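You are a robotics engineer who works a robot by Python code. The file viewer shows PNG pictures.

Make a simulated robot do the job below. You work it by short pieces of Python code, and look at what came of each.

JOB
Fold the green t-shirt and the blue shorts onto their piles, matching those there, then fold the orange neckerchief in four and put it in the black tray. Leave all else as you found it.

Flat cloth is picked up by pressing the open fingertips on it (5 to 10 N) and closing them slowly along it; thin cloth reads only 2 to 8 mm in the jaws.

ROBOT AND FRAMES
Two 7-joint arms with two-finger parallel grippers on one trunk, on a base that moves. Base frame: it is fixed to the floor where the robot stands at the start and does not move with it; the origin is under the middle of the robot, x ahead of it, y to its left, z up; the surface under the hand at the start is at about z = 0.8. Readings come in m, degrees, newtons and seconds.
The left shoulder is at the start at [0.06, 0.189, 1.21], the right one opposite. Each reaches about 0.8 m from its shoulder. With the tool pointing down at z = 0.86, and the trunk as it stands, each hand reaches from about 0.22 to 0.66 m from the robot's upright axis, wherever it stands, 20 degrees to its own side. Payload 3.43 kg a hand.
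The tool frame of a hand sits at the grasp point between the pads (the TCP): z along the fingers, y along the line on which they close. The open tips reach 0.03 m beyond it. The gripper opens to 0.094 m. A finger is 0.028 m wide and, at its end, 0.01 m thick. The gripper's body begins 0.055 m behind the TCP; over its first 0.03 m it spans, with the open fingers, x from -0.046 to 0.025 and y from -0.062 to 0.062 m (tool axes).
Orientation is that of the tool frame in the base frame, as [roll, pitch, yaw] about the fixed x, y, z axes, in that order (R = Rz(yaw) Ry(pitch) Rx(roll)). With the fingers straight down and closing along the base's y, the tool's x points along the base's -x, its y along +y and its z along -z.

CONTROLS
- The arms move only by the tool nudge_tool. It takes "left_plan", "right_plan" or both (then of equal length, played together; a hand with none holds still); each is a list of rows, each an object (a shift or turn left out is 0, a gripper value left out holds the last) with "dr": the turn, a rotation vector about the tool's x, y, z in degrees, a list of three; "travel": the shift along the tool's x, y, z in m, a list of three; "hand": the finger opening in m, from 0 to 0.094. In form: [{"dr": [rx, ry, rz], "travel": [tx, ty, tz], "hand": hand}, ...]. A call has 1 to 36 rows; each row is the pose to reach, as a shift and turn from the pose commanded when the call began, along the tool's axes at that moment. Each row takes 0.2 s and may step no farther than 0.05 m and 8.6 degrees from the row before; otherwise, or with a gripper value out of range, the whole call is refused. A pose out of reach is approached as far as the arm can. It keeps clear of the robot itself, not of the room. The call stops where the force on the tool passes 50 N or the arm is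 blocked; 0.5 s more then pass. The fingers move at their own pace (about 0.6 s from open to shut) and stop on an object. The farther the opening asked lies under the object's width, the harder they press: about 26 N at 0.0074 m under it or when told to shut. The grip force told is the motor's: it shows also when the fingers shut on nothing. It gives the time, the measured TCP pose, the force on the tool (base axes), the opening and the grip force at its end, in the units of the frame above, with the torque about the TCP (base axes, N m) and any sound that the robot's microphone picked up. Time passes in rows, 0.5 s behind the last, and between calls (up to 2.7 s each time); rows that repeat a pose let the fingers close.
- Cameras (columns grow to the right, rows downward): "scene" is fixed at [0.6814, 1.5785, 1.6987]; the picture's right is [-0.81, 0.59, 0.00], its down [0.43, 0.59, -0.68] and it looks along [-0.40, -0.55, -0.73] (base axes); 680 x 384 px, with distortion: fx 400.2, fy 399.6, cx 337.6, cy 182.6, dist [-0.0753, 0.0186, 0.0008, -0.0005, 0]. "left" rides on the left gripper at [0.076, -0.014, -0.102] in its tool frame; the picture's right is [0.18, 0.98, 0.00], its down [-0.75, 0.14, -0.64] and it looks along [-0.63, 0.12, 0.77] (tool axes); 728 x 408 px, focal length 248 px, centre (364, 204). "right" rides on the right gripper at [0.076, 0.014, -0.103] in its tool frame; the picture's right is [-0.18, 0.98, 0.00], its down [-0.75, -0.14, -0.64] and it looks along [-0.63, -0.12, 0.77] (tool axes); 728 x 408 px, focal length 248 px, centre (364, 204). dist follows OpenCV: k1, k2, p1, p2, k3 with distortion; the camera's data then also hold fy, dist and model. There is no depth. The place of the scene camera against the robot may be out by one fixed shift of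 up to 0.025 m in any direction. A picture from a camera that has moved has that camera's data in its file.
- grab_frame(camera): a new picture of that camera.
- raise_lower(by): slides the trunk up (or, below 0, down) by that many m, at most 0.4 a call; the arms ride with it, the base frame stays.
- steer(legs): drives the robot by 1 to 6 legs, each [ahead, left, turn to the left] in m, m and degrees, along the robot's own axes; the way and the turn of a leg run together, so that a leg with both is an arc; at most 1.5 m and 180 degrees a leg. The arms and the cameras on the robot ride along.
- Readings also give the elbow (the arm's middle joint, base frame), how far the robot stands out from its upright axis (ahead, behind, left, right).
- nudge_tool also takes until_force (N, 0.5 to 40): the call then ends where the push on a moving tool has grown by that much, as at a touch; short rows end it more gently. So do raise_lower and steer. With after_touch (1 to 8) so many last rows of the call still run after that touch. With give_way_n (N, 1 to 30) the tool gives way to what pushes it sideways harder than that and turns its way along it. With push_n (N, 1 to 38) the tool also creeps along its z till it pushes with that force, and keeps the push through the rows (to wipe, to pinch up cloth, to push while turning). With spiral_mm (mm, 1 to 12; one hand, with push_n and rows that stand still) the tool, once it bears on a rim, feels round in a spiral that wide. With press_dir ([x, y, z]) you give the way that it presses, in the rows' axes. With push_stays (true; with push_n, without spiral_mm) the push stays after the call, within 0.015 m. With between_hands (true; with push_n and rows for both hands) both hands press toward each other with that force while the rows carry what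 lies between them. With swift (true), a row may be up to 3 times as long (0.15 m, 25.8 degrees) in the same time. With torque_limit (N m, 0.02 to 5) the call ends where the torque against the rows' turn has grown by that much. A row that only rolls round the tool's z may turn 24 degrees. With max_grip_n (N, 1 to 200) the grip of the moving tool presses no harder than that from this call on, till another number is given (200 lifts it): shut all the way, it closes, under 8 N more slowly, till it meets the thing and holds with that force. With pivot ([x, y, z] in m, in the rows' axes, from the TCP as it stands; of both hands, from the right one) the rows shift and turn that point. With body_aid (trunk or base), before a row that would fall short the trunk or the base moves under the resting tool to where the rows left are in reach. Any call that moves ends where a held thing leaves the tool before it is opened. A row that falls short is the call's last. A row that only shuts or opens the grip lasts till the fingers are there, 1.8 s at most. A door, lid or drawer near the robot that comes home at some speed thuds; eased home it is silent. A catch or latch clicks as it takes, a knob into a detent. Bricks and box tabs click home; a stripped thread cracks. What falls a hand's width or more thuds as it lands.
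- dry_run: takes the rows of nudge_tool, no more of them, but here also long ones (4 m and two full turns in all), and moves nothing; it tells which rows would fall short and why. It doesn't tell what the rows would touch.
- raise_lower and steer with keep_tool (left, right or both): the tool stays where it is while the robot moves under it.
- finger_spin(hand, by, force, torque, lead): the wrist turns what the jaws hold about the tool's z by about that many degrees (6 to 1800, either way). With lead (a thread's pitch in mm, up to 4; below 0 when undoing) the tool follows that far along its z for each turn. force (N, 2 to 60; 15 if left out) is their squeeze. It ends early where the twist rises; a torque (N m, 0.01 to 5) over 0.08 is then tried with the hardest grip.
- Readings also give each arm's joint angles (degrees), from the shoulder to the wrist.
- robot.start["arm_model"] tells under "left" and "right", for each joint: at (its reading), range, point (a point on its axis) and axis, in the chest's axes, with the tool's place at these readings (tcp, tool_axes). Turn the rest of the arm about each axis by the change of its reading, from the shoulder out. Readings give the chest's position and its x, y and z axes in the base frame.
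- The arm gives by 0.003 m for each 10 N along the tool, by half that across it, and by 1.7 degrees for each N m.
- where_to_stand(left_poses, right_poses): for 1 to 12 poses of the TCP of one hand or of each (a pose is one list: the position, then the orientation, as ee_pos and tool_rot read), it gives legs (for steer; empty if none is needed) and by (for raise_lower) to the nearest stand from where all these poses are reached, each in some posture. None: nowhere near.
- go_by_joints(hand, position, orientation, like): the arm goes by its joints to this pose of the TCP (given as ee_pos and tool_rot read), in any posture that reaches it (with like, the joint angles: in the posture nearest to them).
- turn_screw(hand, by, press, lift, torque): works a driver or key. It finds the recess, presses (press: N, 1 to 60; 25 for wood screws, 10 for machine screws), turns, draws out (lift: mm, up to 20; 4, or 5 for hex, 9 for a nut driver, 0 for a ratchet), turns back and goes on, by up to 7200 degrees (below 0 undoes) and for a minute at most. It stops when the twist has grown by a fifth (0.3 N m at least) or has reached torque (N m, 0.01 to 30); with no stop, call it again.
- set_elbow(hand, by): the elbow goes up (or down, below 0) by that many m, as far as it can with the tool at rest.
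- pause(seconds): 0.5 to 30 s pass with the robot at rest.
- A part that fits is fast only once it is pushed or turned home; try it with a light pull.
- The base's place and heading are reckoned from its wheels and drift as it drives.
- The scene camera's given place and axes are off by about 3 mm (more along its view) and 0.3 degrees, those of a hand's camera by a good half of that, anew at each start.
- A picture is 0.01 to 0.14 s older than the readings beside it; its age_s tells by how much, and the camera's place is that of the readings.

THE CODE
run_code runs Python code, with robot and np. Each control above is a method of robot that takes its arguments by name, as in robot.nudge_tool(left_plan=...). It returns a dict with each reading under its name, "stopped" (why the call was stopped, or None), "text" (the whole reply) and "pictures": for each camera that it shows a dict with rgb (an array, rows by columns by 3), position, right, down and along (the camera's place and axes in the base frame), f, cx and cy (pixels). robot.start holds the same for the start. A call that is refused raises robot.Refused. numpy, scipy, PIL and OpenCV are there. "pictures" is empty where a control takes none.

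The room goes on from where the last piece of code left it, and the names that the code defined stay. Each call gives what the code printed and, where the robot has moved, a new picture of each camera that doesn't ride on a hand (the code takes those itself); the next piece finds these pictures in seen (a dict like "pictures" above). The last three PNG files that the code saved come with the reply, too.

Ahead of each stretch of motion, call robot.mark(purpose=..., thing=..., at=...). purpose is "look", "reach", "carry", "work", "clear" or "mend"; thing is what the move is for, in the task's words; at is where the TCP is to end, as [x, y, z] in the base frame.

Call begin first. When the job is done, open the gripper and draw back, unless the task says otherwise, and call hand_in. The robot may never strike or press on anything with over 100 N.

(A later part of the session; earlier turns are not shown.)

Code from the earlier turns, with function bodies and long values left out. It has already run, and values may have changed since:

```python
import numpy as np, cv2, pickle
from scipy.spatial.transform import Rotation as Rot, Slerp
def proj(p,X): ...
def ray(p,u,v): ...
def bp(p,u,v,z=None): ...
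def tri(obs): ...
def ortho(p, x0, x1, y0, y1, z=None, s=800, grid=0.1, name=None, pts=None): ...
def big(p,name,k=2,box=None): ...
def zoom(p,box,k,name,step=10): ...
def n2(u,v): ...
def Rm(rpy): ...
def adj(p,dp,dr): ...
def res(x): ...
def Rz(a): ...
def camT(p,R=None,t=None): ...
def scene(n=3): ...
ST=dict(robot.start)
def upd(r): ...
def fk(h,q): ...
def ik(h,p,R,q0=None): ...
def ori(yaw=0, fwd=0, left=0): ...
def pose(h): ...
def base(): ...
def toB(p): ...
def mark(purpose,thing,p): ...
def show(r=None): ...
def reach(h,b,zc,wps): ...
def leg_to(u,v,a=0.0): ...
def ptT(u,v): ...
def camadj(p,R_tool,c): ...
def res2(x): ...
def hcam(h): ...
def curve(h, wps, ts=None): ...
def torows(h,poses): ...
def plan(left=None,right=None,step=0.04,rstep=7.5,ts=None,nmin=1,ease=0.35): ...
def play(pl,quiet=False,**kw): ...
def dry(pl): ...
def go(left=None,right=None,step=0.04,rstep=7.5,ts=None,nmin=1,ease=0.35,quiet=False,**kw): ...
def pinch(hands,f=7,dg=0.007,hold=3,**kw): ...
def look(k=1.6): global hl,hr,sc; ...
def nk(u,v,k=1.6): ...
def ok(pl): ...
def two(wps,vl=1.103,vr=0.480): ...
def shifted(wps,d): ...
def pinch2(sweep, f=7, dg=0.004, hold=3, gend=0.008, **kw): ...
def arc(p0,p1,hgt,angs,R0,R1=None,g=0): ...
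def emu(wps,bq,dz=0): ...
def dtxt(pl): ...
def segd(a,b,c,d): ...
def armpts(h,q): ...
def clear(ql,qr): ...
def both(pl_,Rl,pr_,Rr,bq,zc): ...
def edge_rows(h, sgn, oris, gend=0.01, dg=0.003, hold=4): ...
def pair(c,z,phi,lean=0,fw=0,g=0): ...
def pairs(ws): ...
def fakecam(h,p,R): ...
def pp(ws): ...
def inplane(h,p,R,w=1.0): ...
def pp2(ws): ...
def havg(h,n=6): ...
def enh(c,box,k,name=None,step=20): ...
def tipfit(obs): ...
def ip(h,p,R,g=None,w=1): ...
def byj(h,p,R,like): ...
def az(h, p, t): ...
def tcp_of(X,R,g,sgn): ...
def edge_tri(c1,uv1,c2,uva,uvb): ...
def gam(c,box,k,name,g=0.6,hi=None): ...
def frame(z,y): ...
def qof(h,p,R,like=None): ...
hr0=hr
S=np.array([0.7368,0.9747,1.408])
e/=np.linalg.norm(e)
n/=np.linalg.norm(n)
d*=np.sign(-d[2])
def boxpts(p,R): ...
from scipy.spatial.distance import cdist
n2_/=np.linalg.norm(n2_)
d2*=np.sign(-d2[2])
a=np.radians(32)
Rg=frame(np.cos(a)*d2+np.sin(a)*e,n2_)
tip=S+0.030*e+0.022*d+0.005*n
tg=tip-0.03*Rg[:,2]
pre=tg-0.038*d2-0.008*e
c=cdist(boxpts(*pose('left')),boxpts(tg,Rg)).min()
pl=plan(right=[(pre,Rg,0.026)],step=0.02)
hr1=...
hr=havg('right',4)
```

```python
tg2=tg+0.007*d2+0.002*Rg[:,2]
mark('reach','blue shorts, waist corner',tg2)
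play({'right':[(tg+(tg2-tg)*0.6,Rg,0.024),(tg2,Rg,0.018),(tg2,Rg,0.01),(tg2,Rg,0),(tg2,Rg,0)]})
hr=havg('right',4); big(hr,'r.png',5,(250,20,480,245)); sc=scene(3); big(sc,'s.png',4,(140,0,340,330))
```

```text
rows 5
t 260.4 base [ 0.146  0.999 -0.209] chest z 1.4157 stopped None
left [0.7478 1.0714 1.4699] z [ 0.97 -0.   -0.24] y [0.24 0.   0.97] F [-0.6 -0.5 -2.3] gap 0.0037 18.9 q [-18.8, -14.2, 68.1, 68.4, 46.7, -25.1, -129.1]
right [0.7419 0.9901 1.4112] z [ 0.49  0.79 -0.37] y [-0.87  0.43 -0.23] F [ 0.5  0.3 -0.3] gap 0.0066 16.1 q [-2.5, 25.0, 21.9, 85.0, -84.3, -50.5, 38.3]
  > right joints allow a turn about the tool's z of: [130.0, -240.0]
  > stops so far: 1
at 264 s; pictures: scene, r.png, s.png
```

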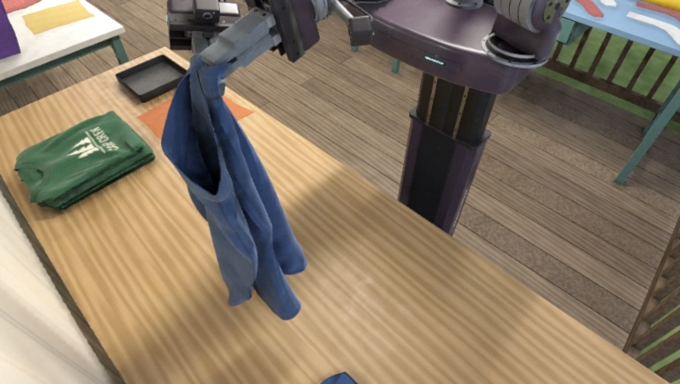

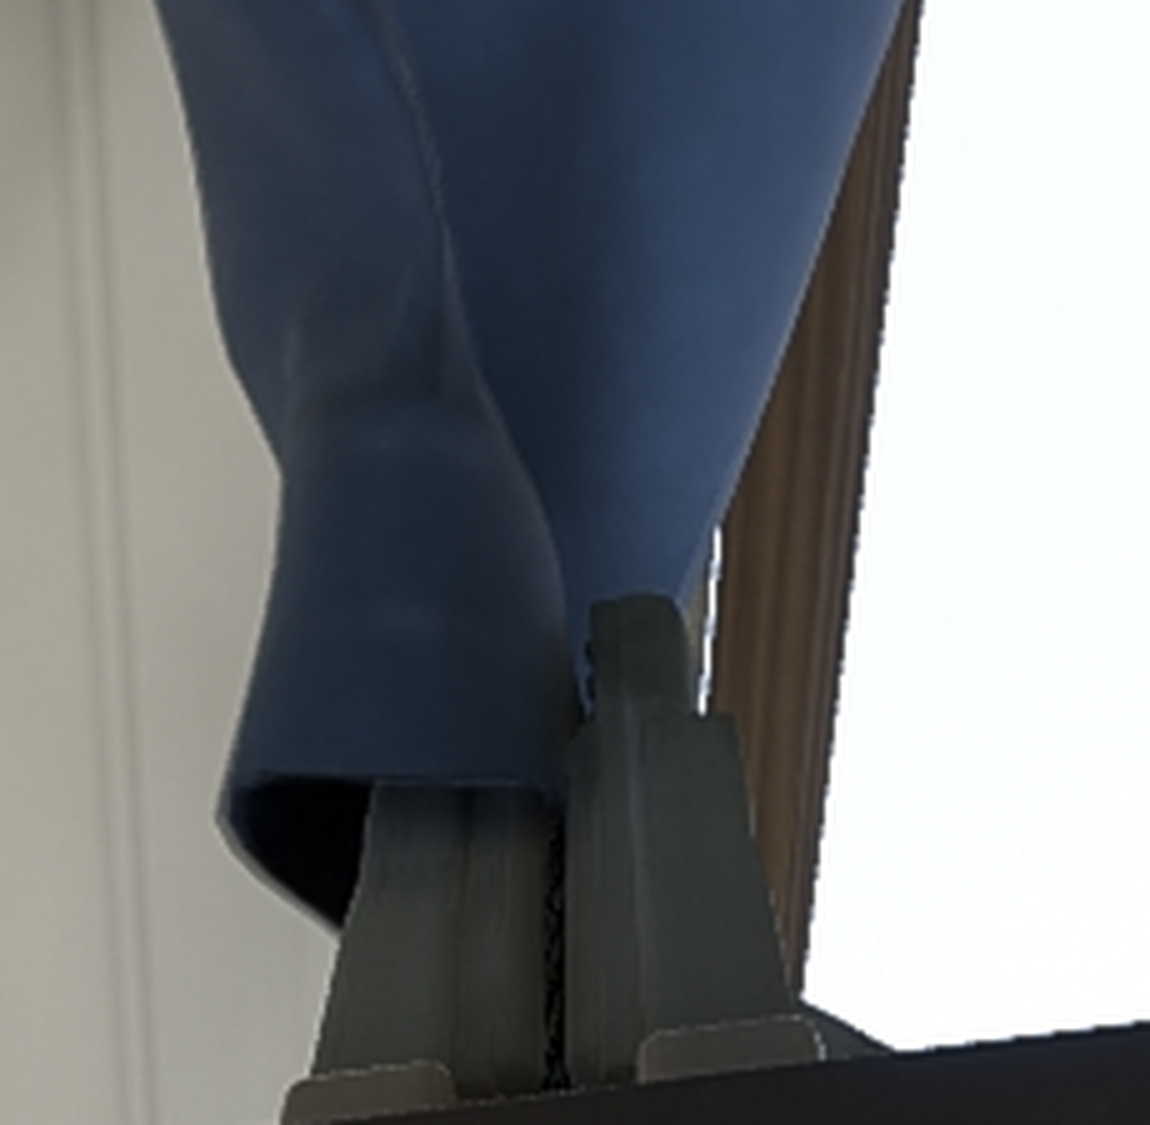

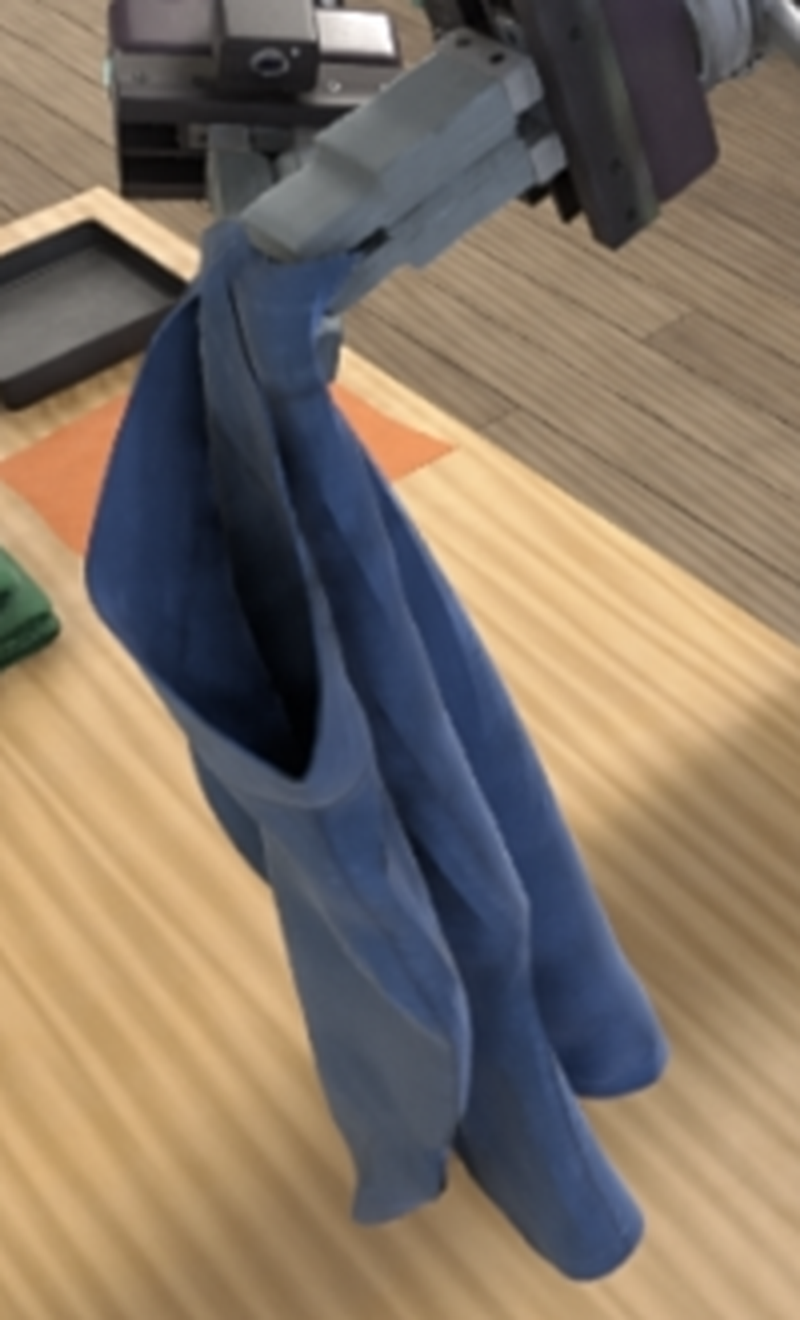

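```python
pL,RL=pose('left'); pR,RR=pose('right')
Rl=frame((0.52,-0.68,-0.52),(0.85,0.5,0.1)); Rr=frame((0.52,0.62,-0.59),(-0.85,0.25,-0.47))
tl=np.array([0.66,1.10,1.17]); tr=np.array([0.76,0.82,1.43])
LW=[(pL+[-0.055,0.03,0.008],RL,0.035),(np.array([0.67,1.14,1.34]),Slerp([0,1],Rot.from_matrix([RL,Rl]))(0.5).as_matrix(),0.05),(tl,Rl,0.055)]
RW=[(pR+[0.003,-0.015,0],RR,0),(np.array([0.752,0.90,1.42]),Slerp([0,1],Rot.from_matrix([RR,Rr]))(0.5).as_matrix(),0),(tr,Rr,0)]
pl=plan(left=LW,right=RW,ts=[0.2,0.62,1.0],step=0.035)
pl={'left':[(pL,RL,0.03)]*2+pl['left'],'right':[(pR,RR,0)]*2+pl['right']}
print(dtxt(pl),qof('left',tl,Rl),qof('right',tr,Rr))
```

```text
20 rows: every row is in reach (array([   9.,   16.,   90.,   44.,   97.,   49., -153.]), np.float64(0.0)) (array([  14.,   29.,   14.,   76., -116.,  -54.,   43.]), np.float64(0.0))
at 267 s; pictures: scene
```

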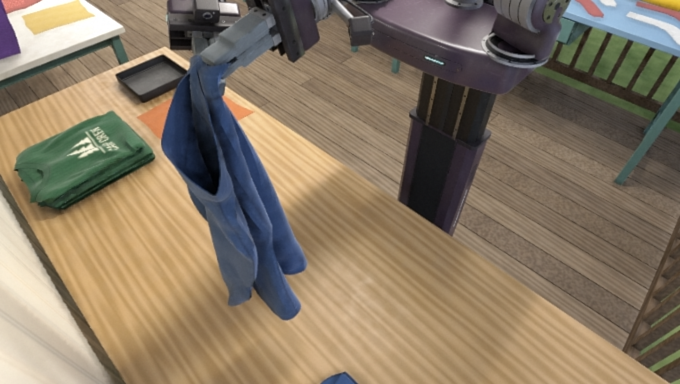

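```python
LW=[(pL+[-0.055,0.03,0.008],RL,0.04),(np.array([0.68,1.17,1.42]),ori(-90,80,0),0.05)]
RW=[(pR+[0.003,-0.015,0],RR,0),(tr,Rr,0)]
pl=plan(left=LW,right=RW,ts=[0.3,1.0],step=0.025)
pl={'left':[(pL,RL,0.03)]*2+pl['left'],'right':[(pR,RR,0)]*2+pl['right']}
mark('carry','blue shorts',tr)
if ok(pl): play(pl)
```

```text
rows 14
t 270.4 base [ 0.146  0.999 -0.209] chest z 1.4196 stopped None
left [0.68   1.17   1.4205] z [ 0.99 -0.   -0.17] y [ 0.17 -0.    0.99] F [-0.7  0.   0.4] gap 0.0504 0.0 q [-3.5, -17.4, 61.6, 101.7, 4.7, -46.3, -92.6]
right [0.7592 0.8187 1.4295] z [ 0.52  0.62 -0.59] y [-0.84  0.26 -0.47] F [ 0.5  0.1 -2.3] gap 0.0064 16.3 q [15.0, 26.6, 16.5, 76.5, -114.7, -54.1, 41.1]
  > left joints allow a turn about the tool's z of: [80.0, -260.0]
  > right joints allow a turn about the tool's z of: [130.0, -220.0]
  > stops so far: 1
at 271 s; pictures: scene
```

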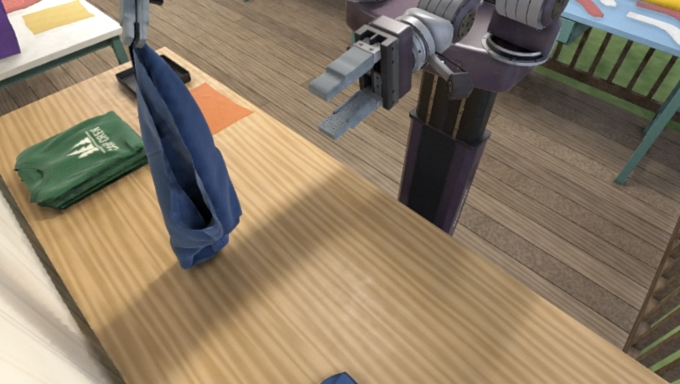

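```python
hl=havg('left',2); hr=havg('right',2); sc=scene(3)
big(hr,'r.png',1.6); big(hl,'l.png',1.6); big(sc,'s.png',4,(120,0,360,300))
```

```text
at 277 s; pictures: r.png, l.png, s.png
```

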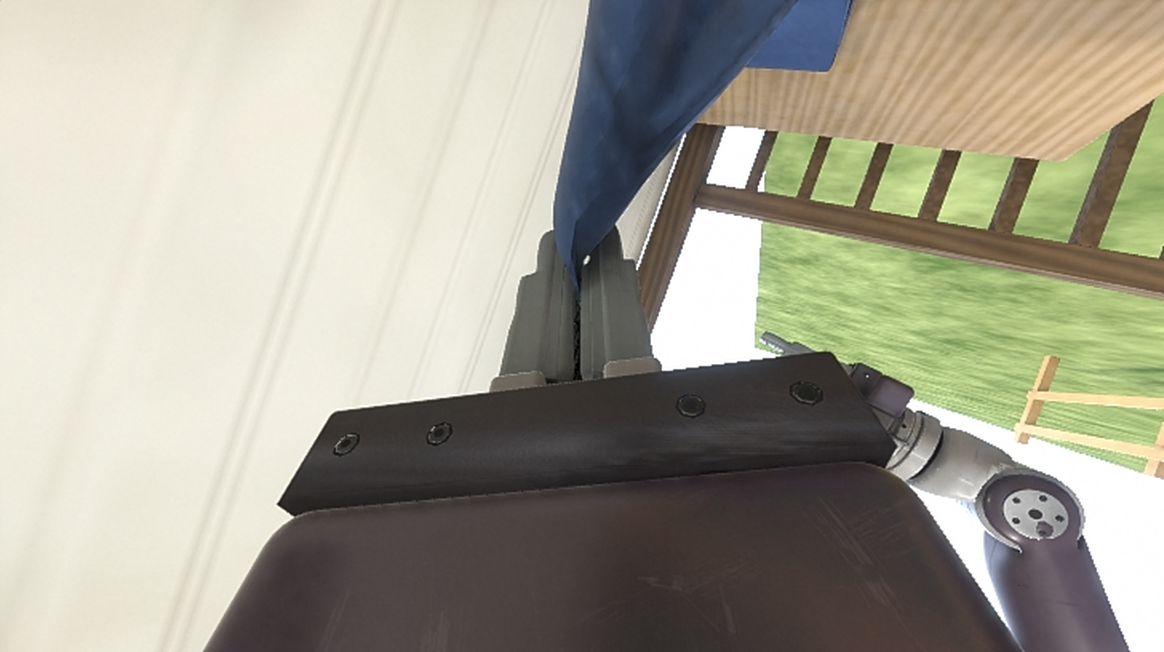

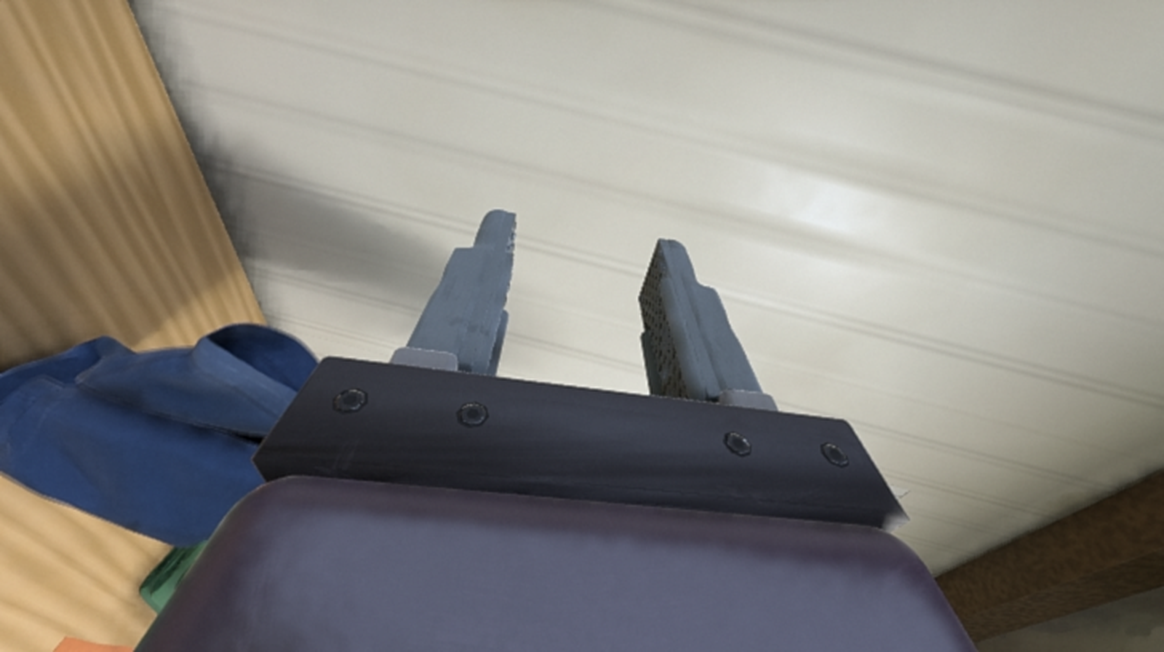

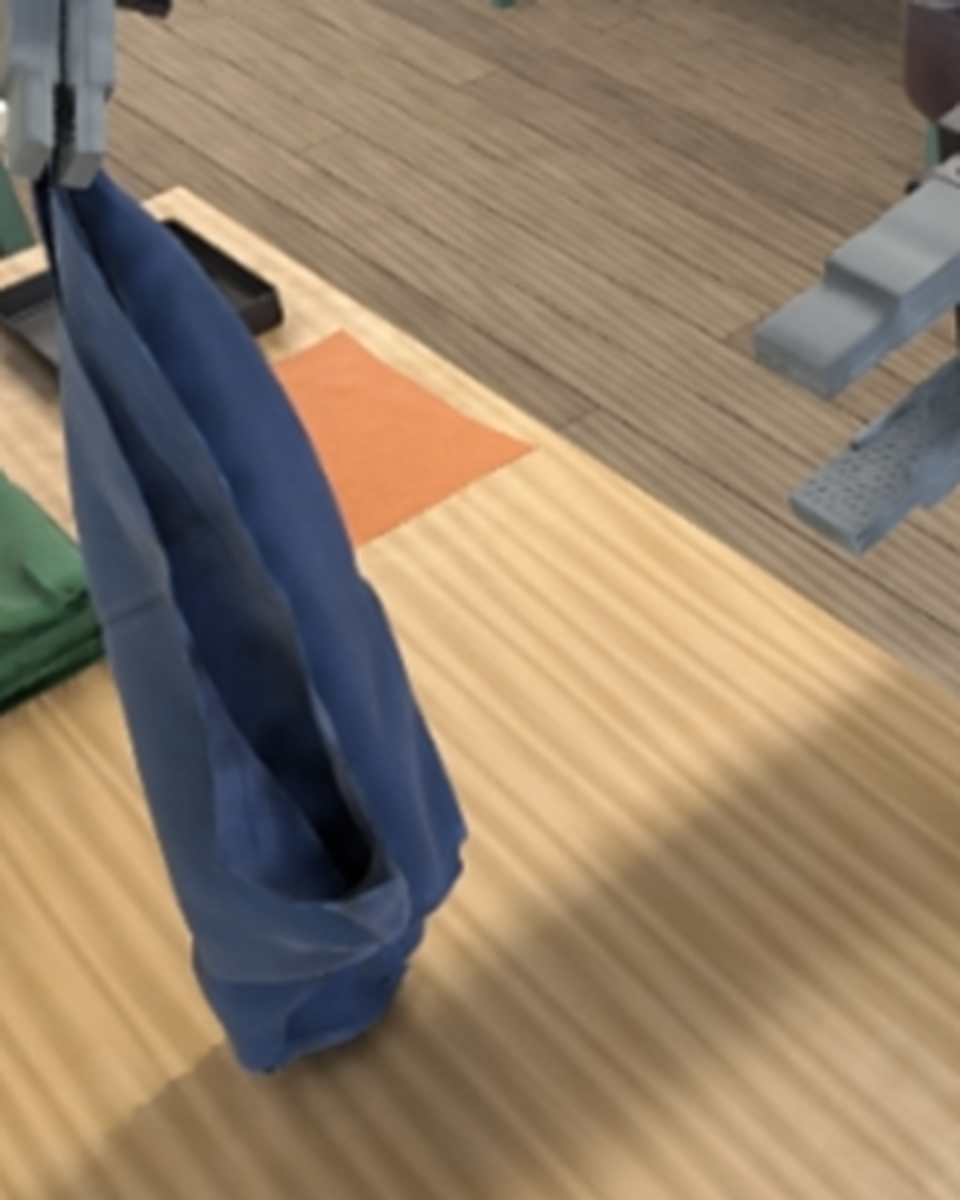

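```python
hl=havg('left',4); sc=scene(5)
gam(hl,(0,190,210,350),6,'a.png',0.9,150); gam(sc,(140,130,250,275),8,'c.png',0.9,160)
```

```text
at 280 s; pictures: a.png, c.png
```

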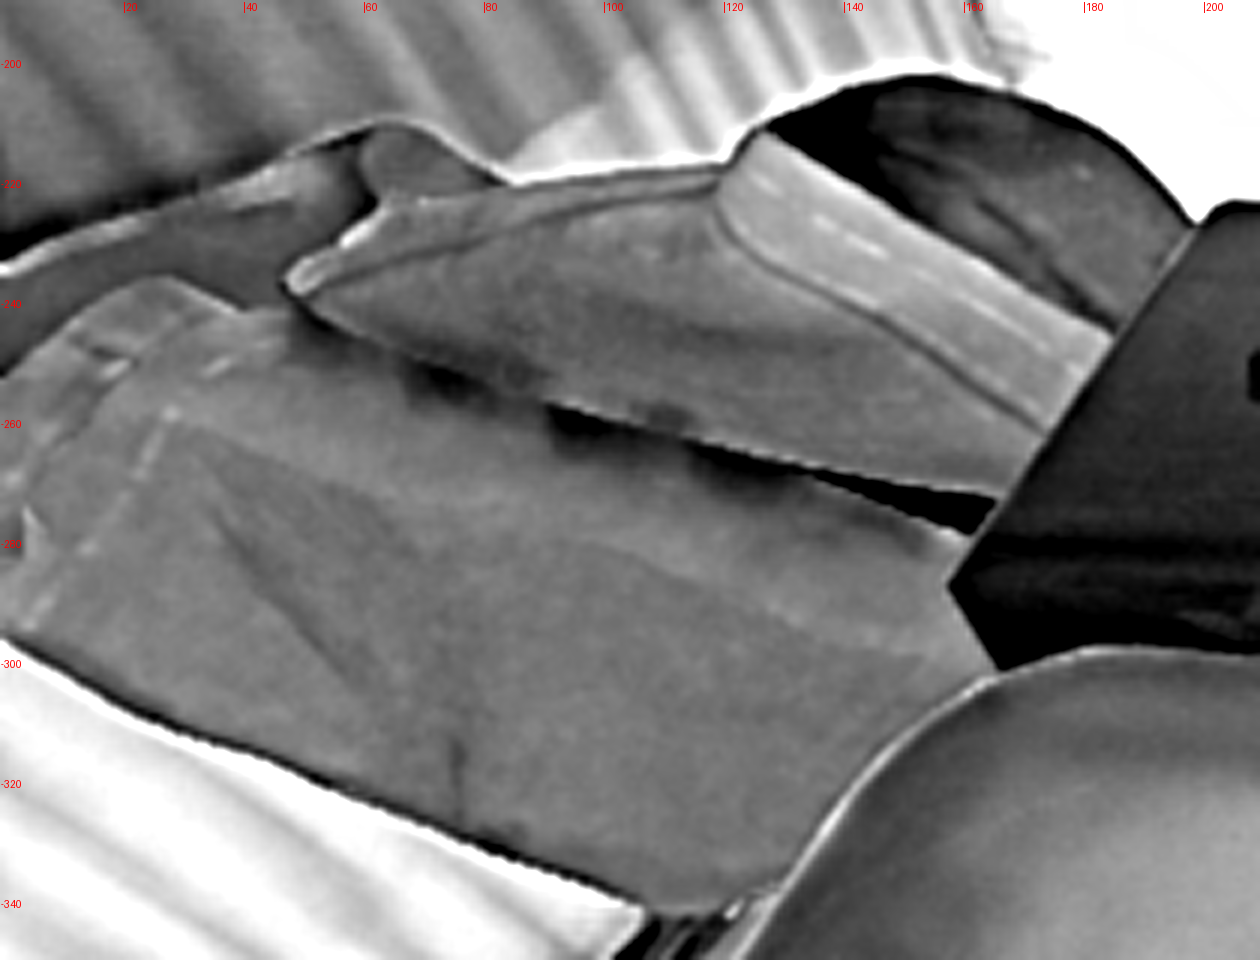

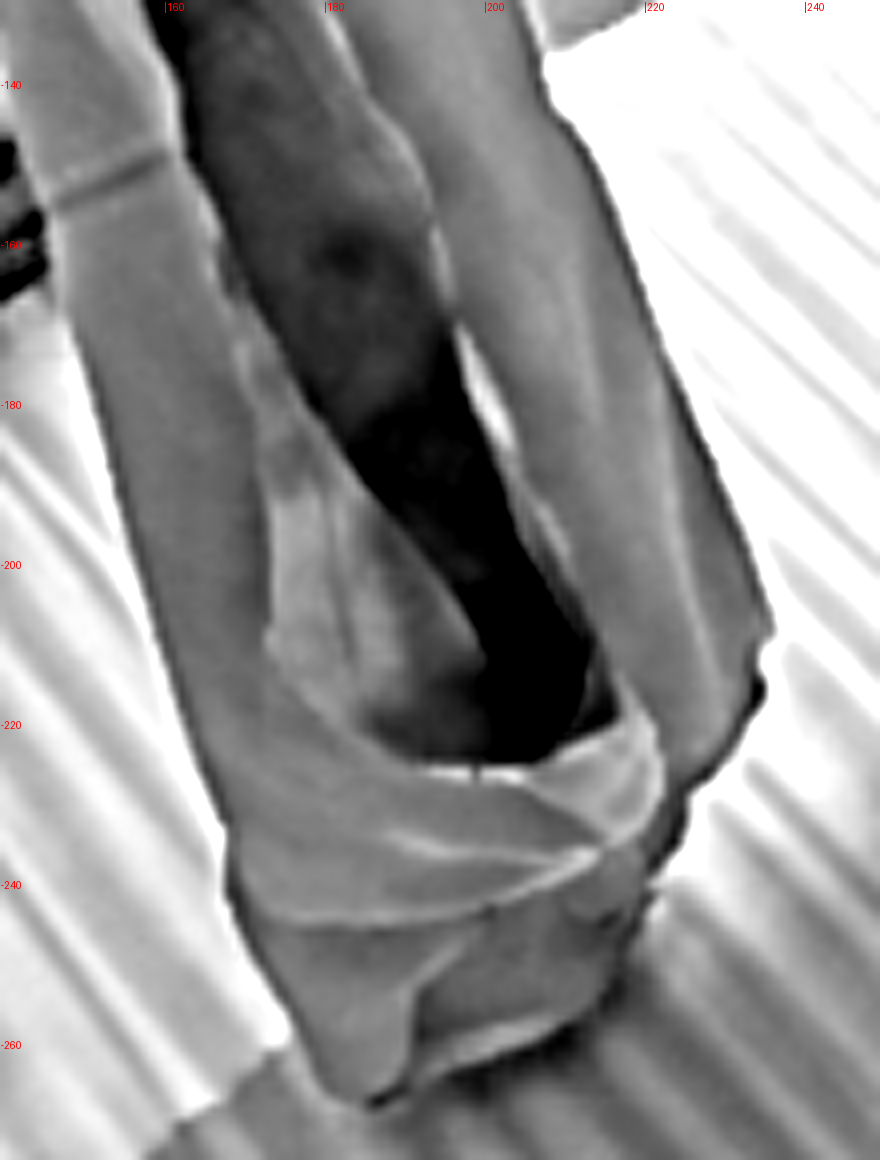

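```python
def raypts(c,uv,ts):
    o=np.array(c['position']); d=bp(c,*uv,-5.0)-o; d/=np.linalg.norm(d)
    if d@np.array(c['along'])<0: d=-d
    return [o+t*d for t in ts]
for uv in((126,211),(119,220),(150,202),(184,244)):
    print(uv,[(np.round(P,3).tolist(),np.round(proj(sc,P)).tolist()) for P in raypts(hl,uv,(0.48,0.50,0.52,0.54,0.56,0.58))])
```

```text
(126, 211) [([0.784, 0.957, 1.102], [219.0, 221.0]), ([0.792, 0.945, 1.089], [213.0, 224.0]), ([0.801, 0.933, 1.075], [208.0, 227.0]), ([0.81, 0.921, 1.062], [202.0, 231.0]), ([0.818, 0.909, 1.048], [197.0, 234.0]), ([0.827, 0.897, 1.035], [192.0, 237.0])]
(119, 220) [([0.772, 0.95, 1.101], [223.0, 215.0]), ([0.78, 0.938, 1.087], [217.0, 219.0]), ([0.788, 0.926, 1.074], [211.0, 222.0]), ([0.796, 0.913, 1.06], [206.0, 225.0]), ([0.804, 0.901, 1.047], [201.0, 228.0]), ([0.812, 0.889, 1.033], [196.0, 231.0])]
(150, 202) [([0.808, 0.959, 1.117], [207.0, 224.0]), ([0.818, 0.947, 1.104], [201.0, 228.0]), ([0.827, 0.935, 1.091], [195.0, 231.0]), ([0.837, 0.923, 1.078], [189.0, 235.0]), ([0.846, 0.911, 1.066], [183.0, 238.0]), ([0.856, 0.9, 1.053], [177.0, 241.0])]
(184, 244) [([0.791, 0.903, 1.166], [191.0, 185.0]), ([0.8, 0.888, 1.155], [184.0, 187.0]), ([0.809, 0.874, 1.144], [178.0, 190.0]), ([0.818, 0.86, 1.133], [171.0, 192.0]), ([0.826, 0.846, 1.123], [165.0, 195.0]), ([0.835, 0.831, 1.112], [159.0, 197.0])]
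at 280 s; pictures: none, as the robot has not moved
```

```python
Sb=np.array([0.795,0.94,1.083])
Rl=frame((0.1,-0.95,-0.25),(1,0.12,0)); pre=Sb+[-0.005,0,0.022]-0.075*Rl[:,2]
for bq in((0.27,1.0,0),(0.29,1.0,0),(0.29,0.95,0)):
    Rb=Rz(0); o=np.array([bq[0],bq[1],1.4196])
    for h,p,R,like in(('left',pre,Rl,[10,60,40,60,-80,-60,20]),('left',Sb,Rl,[10,60,40,60,-80,-60,20]),('right',*pose('right'),ST['right_joint angles'])):
        q,e_,ea=ik(h,p-o,R,like); print(bq,h,np.round(q),round(e_))
```

```text
(0.27, 1.0, 0) left [  3.  68.  35.  54. -93. -75.  24.] 0
(0.27, 1.0, 0) left [ -6.  81.  28.  44. -86. -71.  28.] 0
(0.27, 1.0, 0) right [  20.    4.   25.  102. -109.  -54.   26.] 0
(0.29, 1.0, 0) left [  3.  65.  38.  58. -92. -75.  20.] 0
(0.29, 1.0, 0) left [ -7.  77.  33.  48. -84. -72.  23.] 0
(0.29, 1.0, 0) right [  21.    0.   26.  106. -109.  -54.   24.] 0
(0.29, 0.95, 0) left [ 10.  66.  37.  57. -99. -78.  21.] 0
(0.29, 0.95, 0) left [ -0.  76.  33.  49. -90. -74.  23.] 0
(0.29, 0.95, 0) right [  13.   -3.   27.  109. -104.  -48.   26.] 0
at 280 s; pictures: none, as the robot has not moved
```

```python
mark('reach','blue shorts, second waist corner',Sb)
r=upd(robot.steer(legs=[leg_to(0.27,0.94,0)],keep_tool='right')); show(r)
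pre=Sb+[-0.005,0,0.022]-0.085*Rl[:,2]
q,e_=qof('left',pre,Rl,[10,66,37,57,-95,-76,21]); print(q,e_)
b=base(); Rb=Rz(np.radians(b[2])); q0=np.array(ST['left_joint angles'])
P=np.array([Rb@fk('left',q0+(q-q0)*s)[0]+[b[0],b[1],ST['chest position'][2]] for s in np.linspace(0,1,9)]); print(np.round(P,3))
```

```text
t 283.9 base [0.275 0.936 0.391] chest z 1.4197 stopped None
left [0.8043 1.1142 1.4226] z [ 0.99  0.   -0.17] y [0.17 0.   0.99] F [-0.8 -0.1  0.1] gap 0.0504 0.1 q [-3.6, -17.5, 61.3, 101.7, 4.8, -45.9, -92.7]
right [0.7604 0.8198 1.4319] z [ 0.52  0.63 -0.58] y [-0.84  0.26 -0.47] F [ 0.8  0.1 -2.6] gap 0.0064 16.0 q [10.9, -0.7, 26.6, 105.7, -103.8, -47.0, 27.8]
  > stops so far: 1
[  12.   69.   33.   54. -102.  -79.   25.] 0.0
[[0.803 1.11  1.425]
 [0.838 1.09  1.419]
 [0.865 1.069 1.401]
 [0.881 1.049 1.373]
 [0.886 1.032 1.334]
 [0.879 1.02  1.288]
 [0.858 1.014 1.236]
 [0.825 1.014 1.181]
 [0.781 1.022 1.125]]
at 284 s; pictures: scene
```

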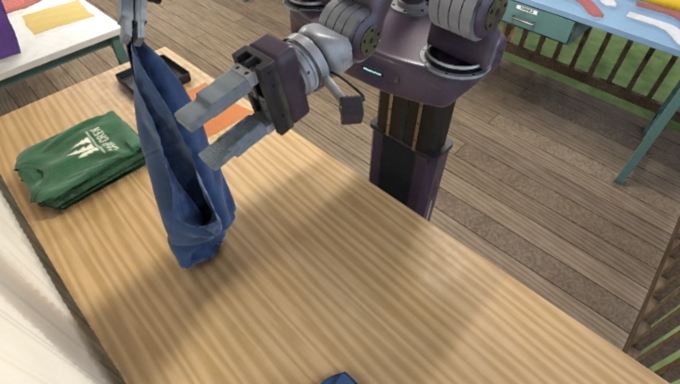

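```python
hl0=hl
byj('left',pre,Rl,list(q))
hl=havg('left',5); sc=scene(4)
big(hl,'l.png',2); gam(hl,(250,0,500,245),5,'a.png',0.9,150)
```

```text
ik [  12.   69.   33.   54. -102.  -79.   25.] 0.0
t 288.5 base [0.275 0.936 0.391] chest z 1.42 stopped None
left [0.7816 1.022  1.1309] z [ 0.1  -0.96 -0.25] y [ 0.99  0.11 -0.  ] F [ 0.1 -0.2  0.2] gap 0.0504 0.0 q [11.7, 67.4, 32.9, 56.4, -101.1, -78.7, 23.8]
right [0.7606 0.8199 1.4318] z [ 0.52  0.63 -0.58] y [-0.84  0.26 -0.47] F [ 0.3  0.1 -2.6] gap 0.0064 15.6 q [10.9, -0.9, 26.7, 105.9, -103.7, -47.0, 27.6]
  > stops so far: 1
at 288 s; pictures: scene, l.png, a.png
```

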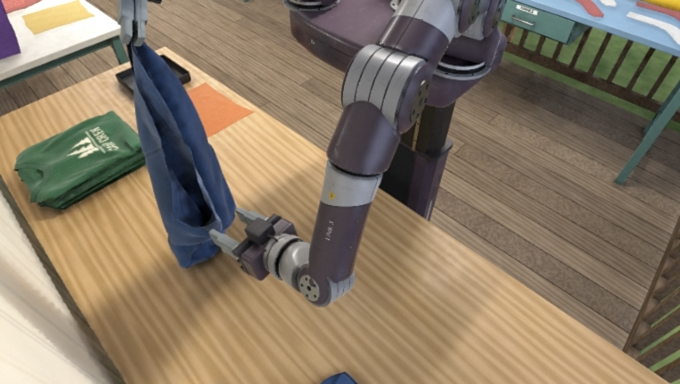

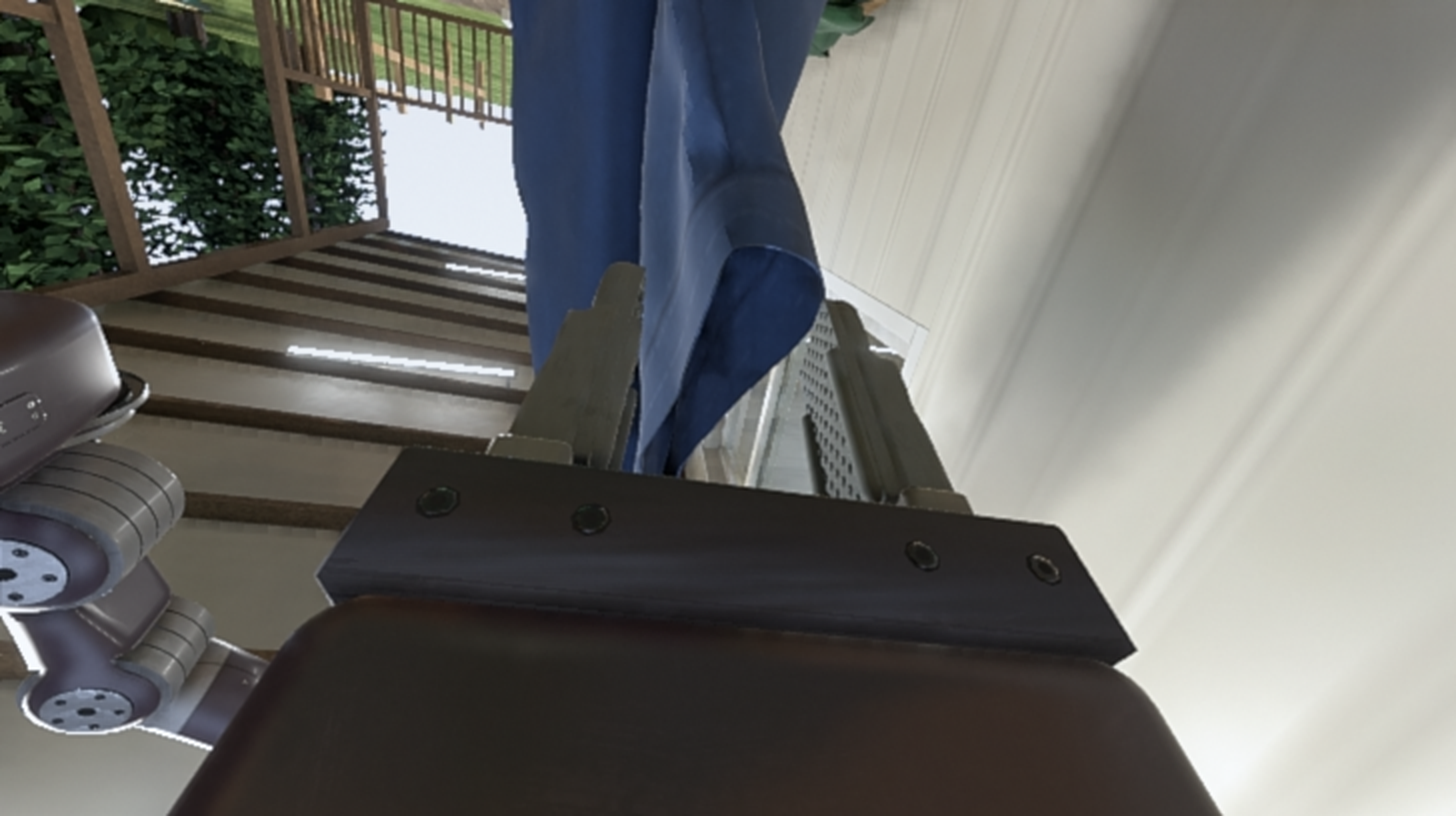

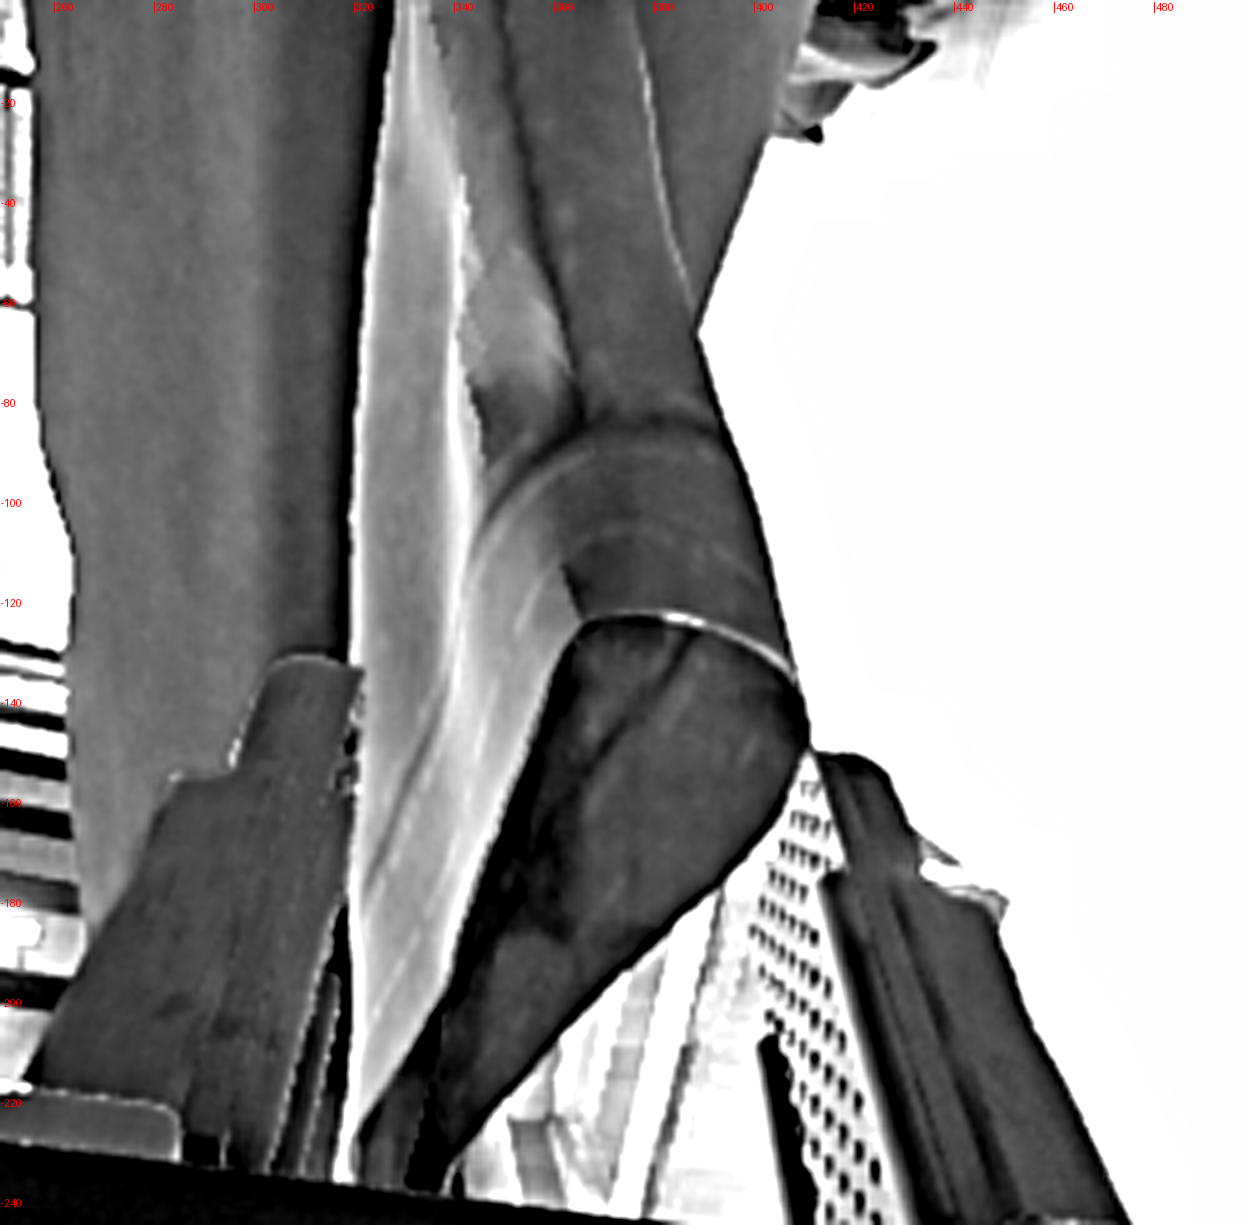

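```python
print('top',tri([(hl0,126,211),(hl,366,124)]))
print('low',tri([(hl0,118.5,221),(hl,366,84)]))
for uv in((360,138),(352,160),(342,186)): print('near edge',edge_tri(hl,uv,hl0,(130,213),(184,244)))
for uv in((345,105),(336,142)): print('near dark',edge_tri(hl,uv,hl0,(126,234),(172,261)))
print('far',tri([(hl0,152,202),(hl,411,143)]))
for P in raypts(hl,(366,124),(0.17,0.18,0.19,0.2,0.21,0.22)): print(np.round(P,3),np.round(proj(sc,P)))
gam(sc,(160,170,260,270),8,'c.png',0.9,160)
```

```text
top (array([0.7869321 , 0.95781426, 1.10383337]), [array([ 2.8, -1.6]), array([-4.2, -2.9])])
low (array([0.78738571, 0.92808006, 1.07845943]), [array([ 2.5, -1.3]), array([-3.4, -2.6])])
near edge [0.79428075 0.92114231 1.12218493]
near edge [0.79187209 0.91303387 1.14480751]
near edge [0.78757793 0.90459885 1.17523773]
near dark [0.77990727 0.89490114 1.09974908]
near dark [0.77845709 0.87021913 1.13950196]
far (array([0.82198062, 0.95279416, 1.11169242]), [array([ 3.8, -3.3]), array([-7.5, -4.5])])
[0.788 0.972 1.104] [222. 226.]
[0.789 0.962 1.105] [218. 223.]
[0.791 0.952 1.106] [214. 220.]
[0.793 0.943 1.107] [210. 218.]
[0.795 0.933 1.108] [206. 215.]
[0.797 0.923 1.11 ] [202. 212.]
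at 288 s; pictures: c.png
```

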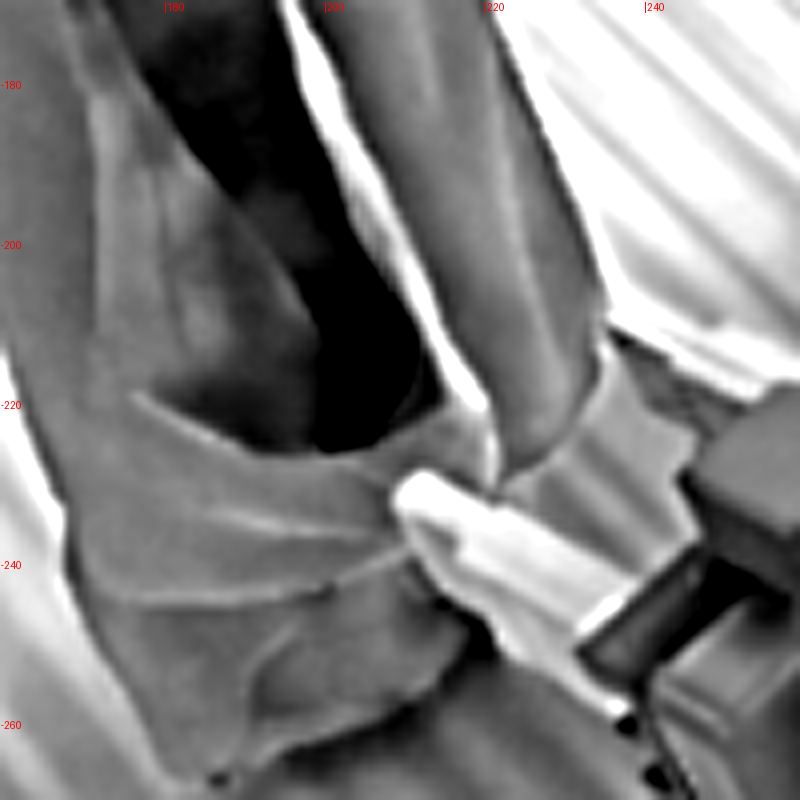

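```python
Rl=frame((0.0,-0.94,-0.33),(1,0.0,0.06)); tip=np.array([0.7835,0.916,1.109]); tg=tip-0.03*Rl[:,2]
mark('reach','blue shorts, second waist corner',tg)
pl=plan(left=[(tg+[0,0.048,0.022],Rl,0.026),(tg,Rl,0.025)],step=0.018)
pl['left']=[(p,R,0.025 if i>0 else 0.035) for i,(p,R,g) in enumerate(pl['left'])]
if ok(pl): play(pl)
hl=havg('left',4); sc=scene(3); big(hl,'l.png',5,(250,20,480,245)); big(sc,'s.png',8,(160,160,270,270))
```

```text
rows 7
t 291.0 base [0.275 0.936 0.391] chest z 1.42 stopped None
left [0.7835 0.9446 1.1186] z [-0.   -0.94 -0.33] y [ 1.   -0.02  0.05] F [-0.3 -0.  -0.3] gap 0.0253 0.1 q [0.9, 69.0, 31.1, 53.7, -99.8, -73.3, 24.1]
right [0.7608 0.8195 1.4317] z [ 0.52  0.63 -0.58] y [-0.84  0.26 -0.47] F [ 0.5  0.1 -2.6] gap 0.0064 16.2 q [10.9, -0.9, 26.7, 105.9, -103.7, -47.0, 27.6]
  > left joints allow a turn about the tool's z of: [210.0, -150.0]
  > stops so far: 1
at 291 s; pictures: scene, l.png, s.png
```

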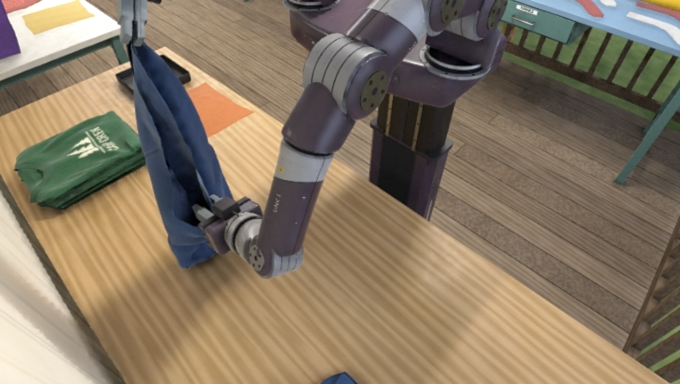

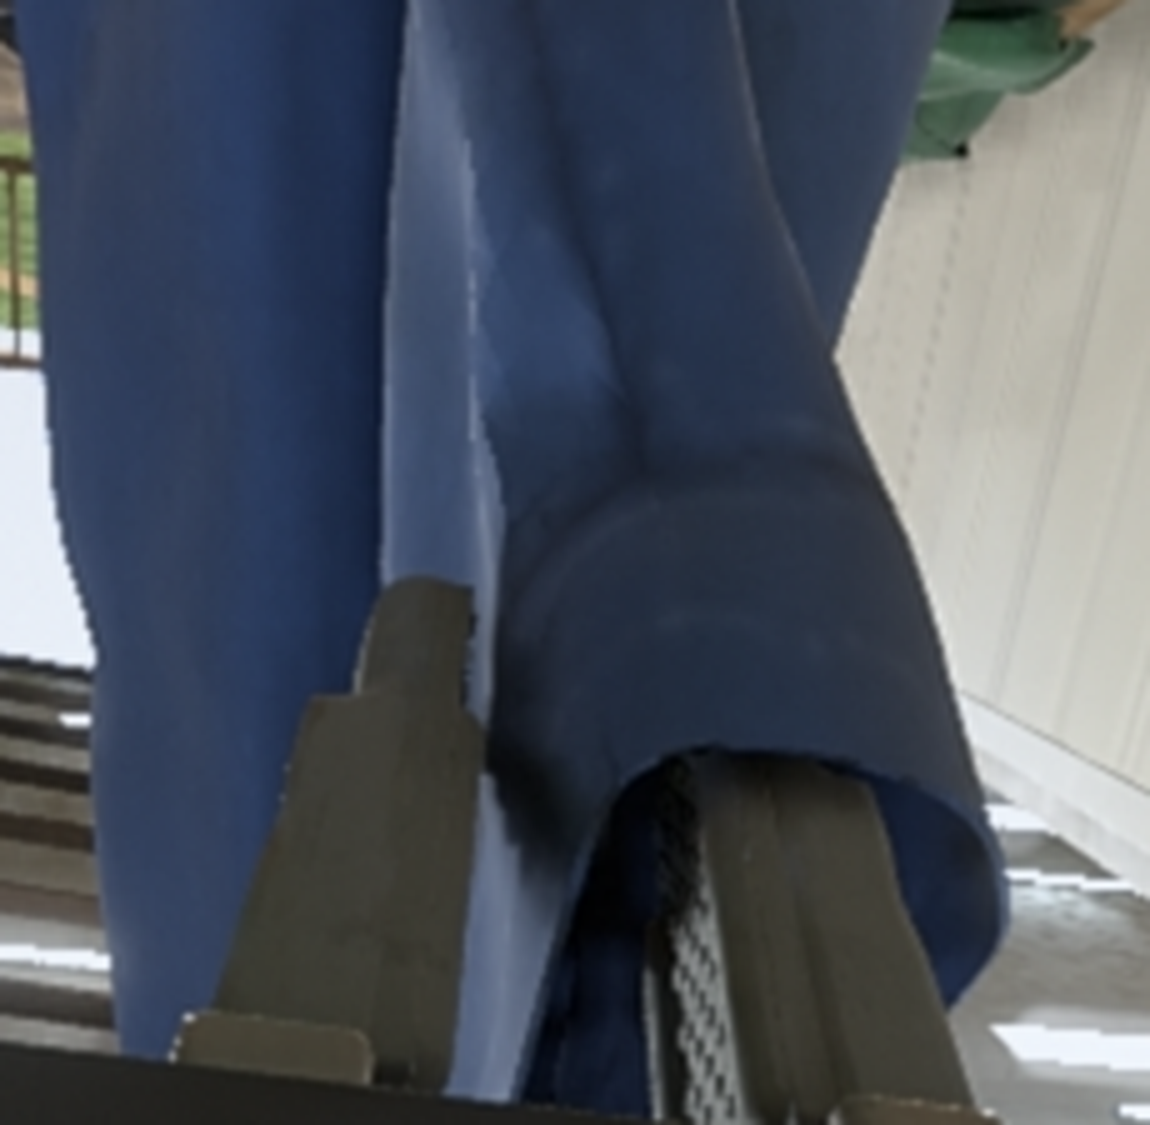

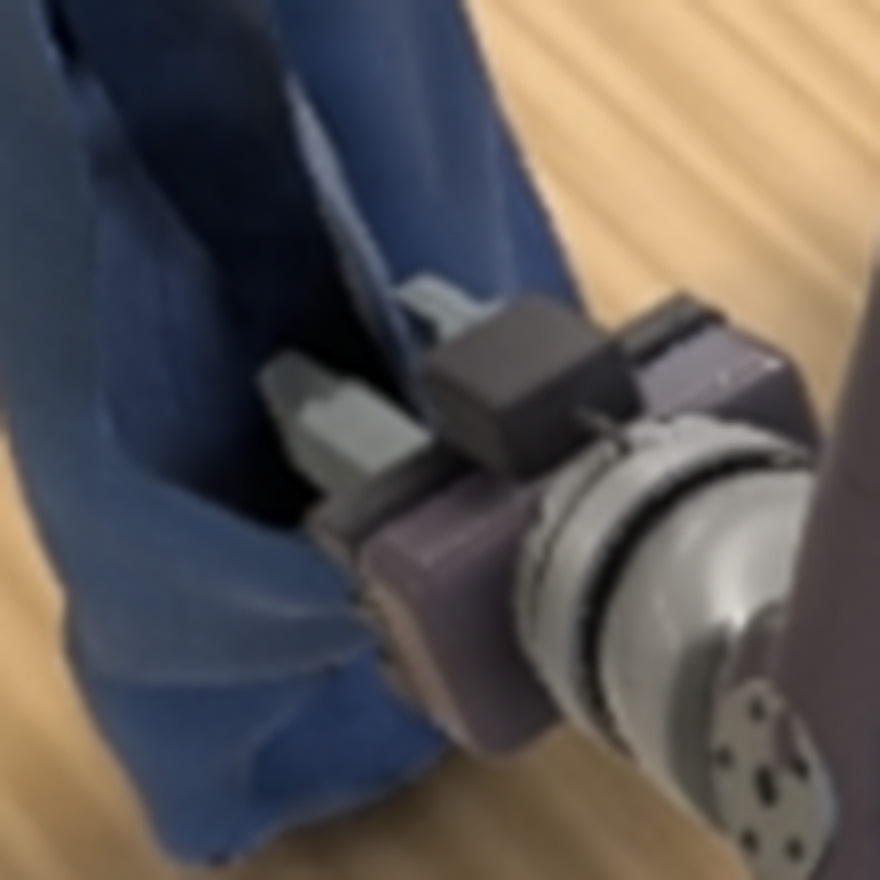

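```python
p,R=pose('left')
play({'left':[(p,R,0.016),(p,R,0.008),(p,R,0),(p,R,0)]})
def Hh(h,tip,phi,tilt=None,g=0):
    sg=1 if h=='right' else -1; t=np.radians((28 if h=='right' else 22) if tilt is None else tilt); f=np.radians(phi)
    s=np.array([np.sin(f),0,-np.cos(f)]); R=frame(np.cos(t)*s+np.sin(t)*sg*np.array([0,1,0]),-sg*np.array([np.cos(f),0,np.sin(f)]))
    return (np.array(tip,float)-0.03*R[:,2],R,g)
VC=0.85
LW=[Hh('left',(0.83,0.975,1.22),50,tilt=48),Hh('left',(0.89,VC+0.16,1.38),55)]
RW=[Hh('right',(0.83,0.765,1.42),50,tilt=33),Hh('right',(0.89,VC-0.16,1.38),55)]
pl=plan(left=LW,right=RW,step=0.03,ts=[0.5,1]); print(dtxt(pl))
print([round(float(np.linalg.norm(a[0]+0.03*a[1][:,2]-b_[0]-0.03*b_[1][:,2])),3) for a,b_ in zip(pl['left'],pl['right'])])
for h,W in(('left',LW),('right',RW)):
    for w in W: print(h,qof(h,w[0],w[1]))
```

```text
rows 4
t 296.9 base [0.275 0.936 0.391] chest z 1.42 stopped None
left [0.7833 0.944  1.1188] z [-0.   -0.94 -0.33] y [ 1.   -0.02  0.05] F [-0.3  0.1 -0.3] gap 0.0066 25.6 q [0.8, 69.1, 31.0, 53.7, -99.8, -73.3, 24.3]
right [0.7607 0.8194 1.4318] z [ 0.52  0.63 -0.58] y [-0.84  0.26 -0.47] F [ 0.3 -0.1 -2.6] gap 0.0064 16.1 q [10.9, -0.9, 26.7, 105.9, -103.7, -47.0, 27.6]
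  > left joints allow a turn about the tool's z of: [210.0, -150.0]
  > stops so far: 1
19 rows: every row is in reach
[0.313, 0.311, 0.308, 0.306, 0.303, 0.299, 0.296, 0.293, 0.291, 0.29, 0.289, 0.289, 0.29, 0.293, 0.297, 0.302, 0.308, 0.314, 0.32]
left (array([  3.,  27.,  53.,  75., -72., -54., -32.]), np.float64(0.0))
left (array([ -4.,  -3.,  58.,  72., -81., -19.,  -7.]), np.float64(0.0))
right (array([  18.,    4.,   30.,   95., -101.,  -47.,   -1.]), np.float64(0.0))
right (array([ 24.,  18.,  31.,  82., -96., -46., -11.]), np.float64(0.0))
at 297 s; pictures: scene
```

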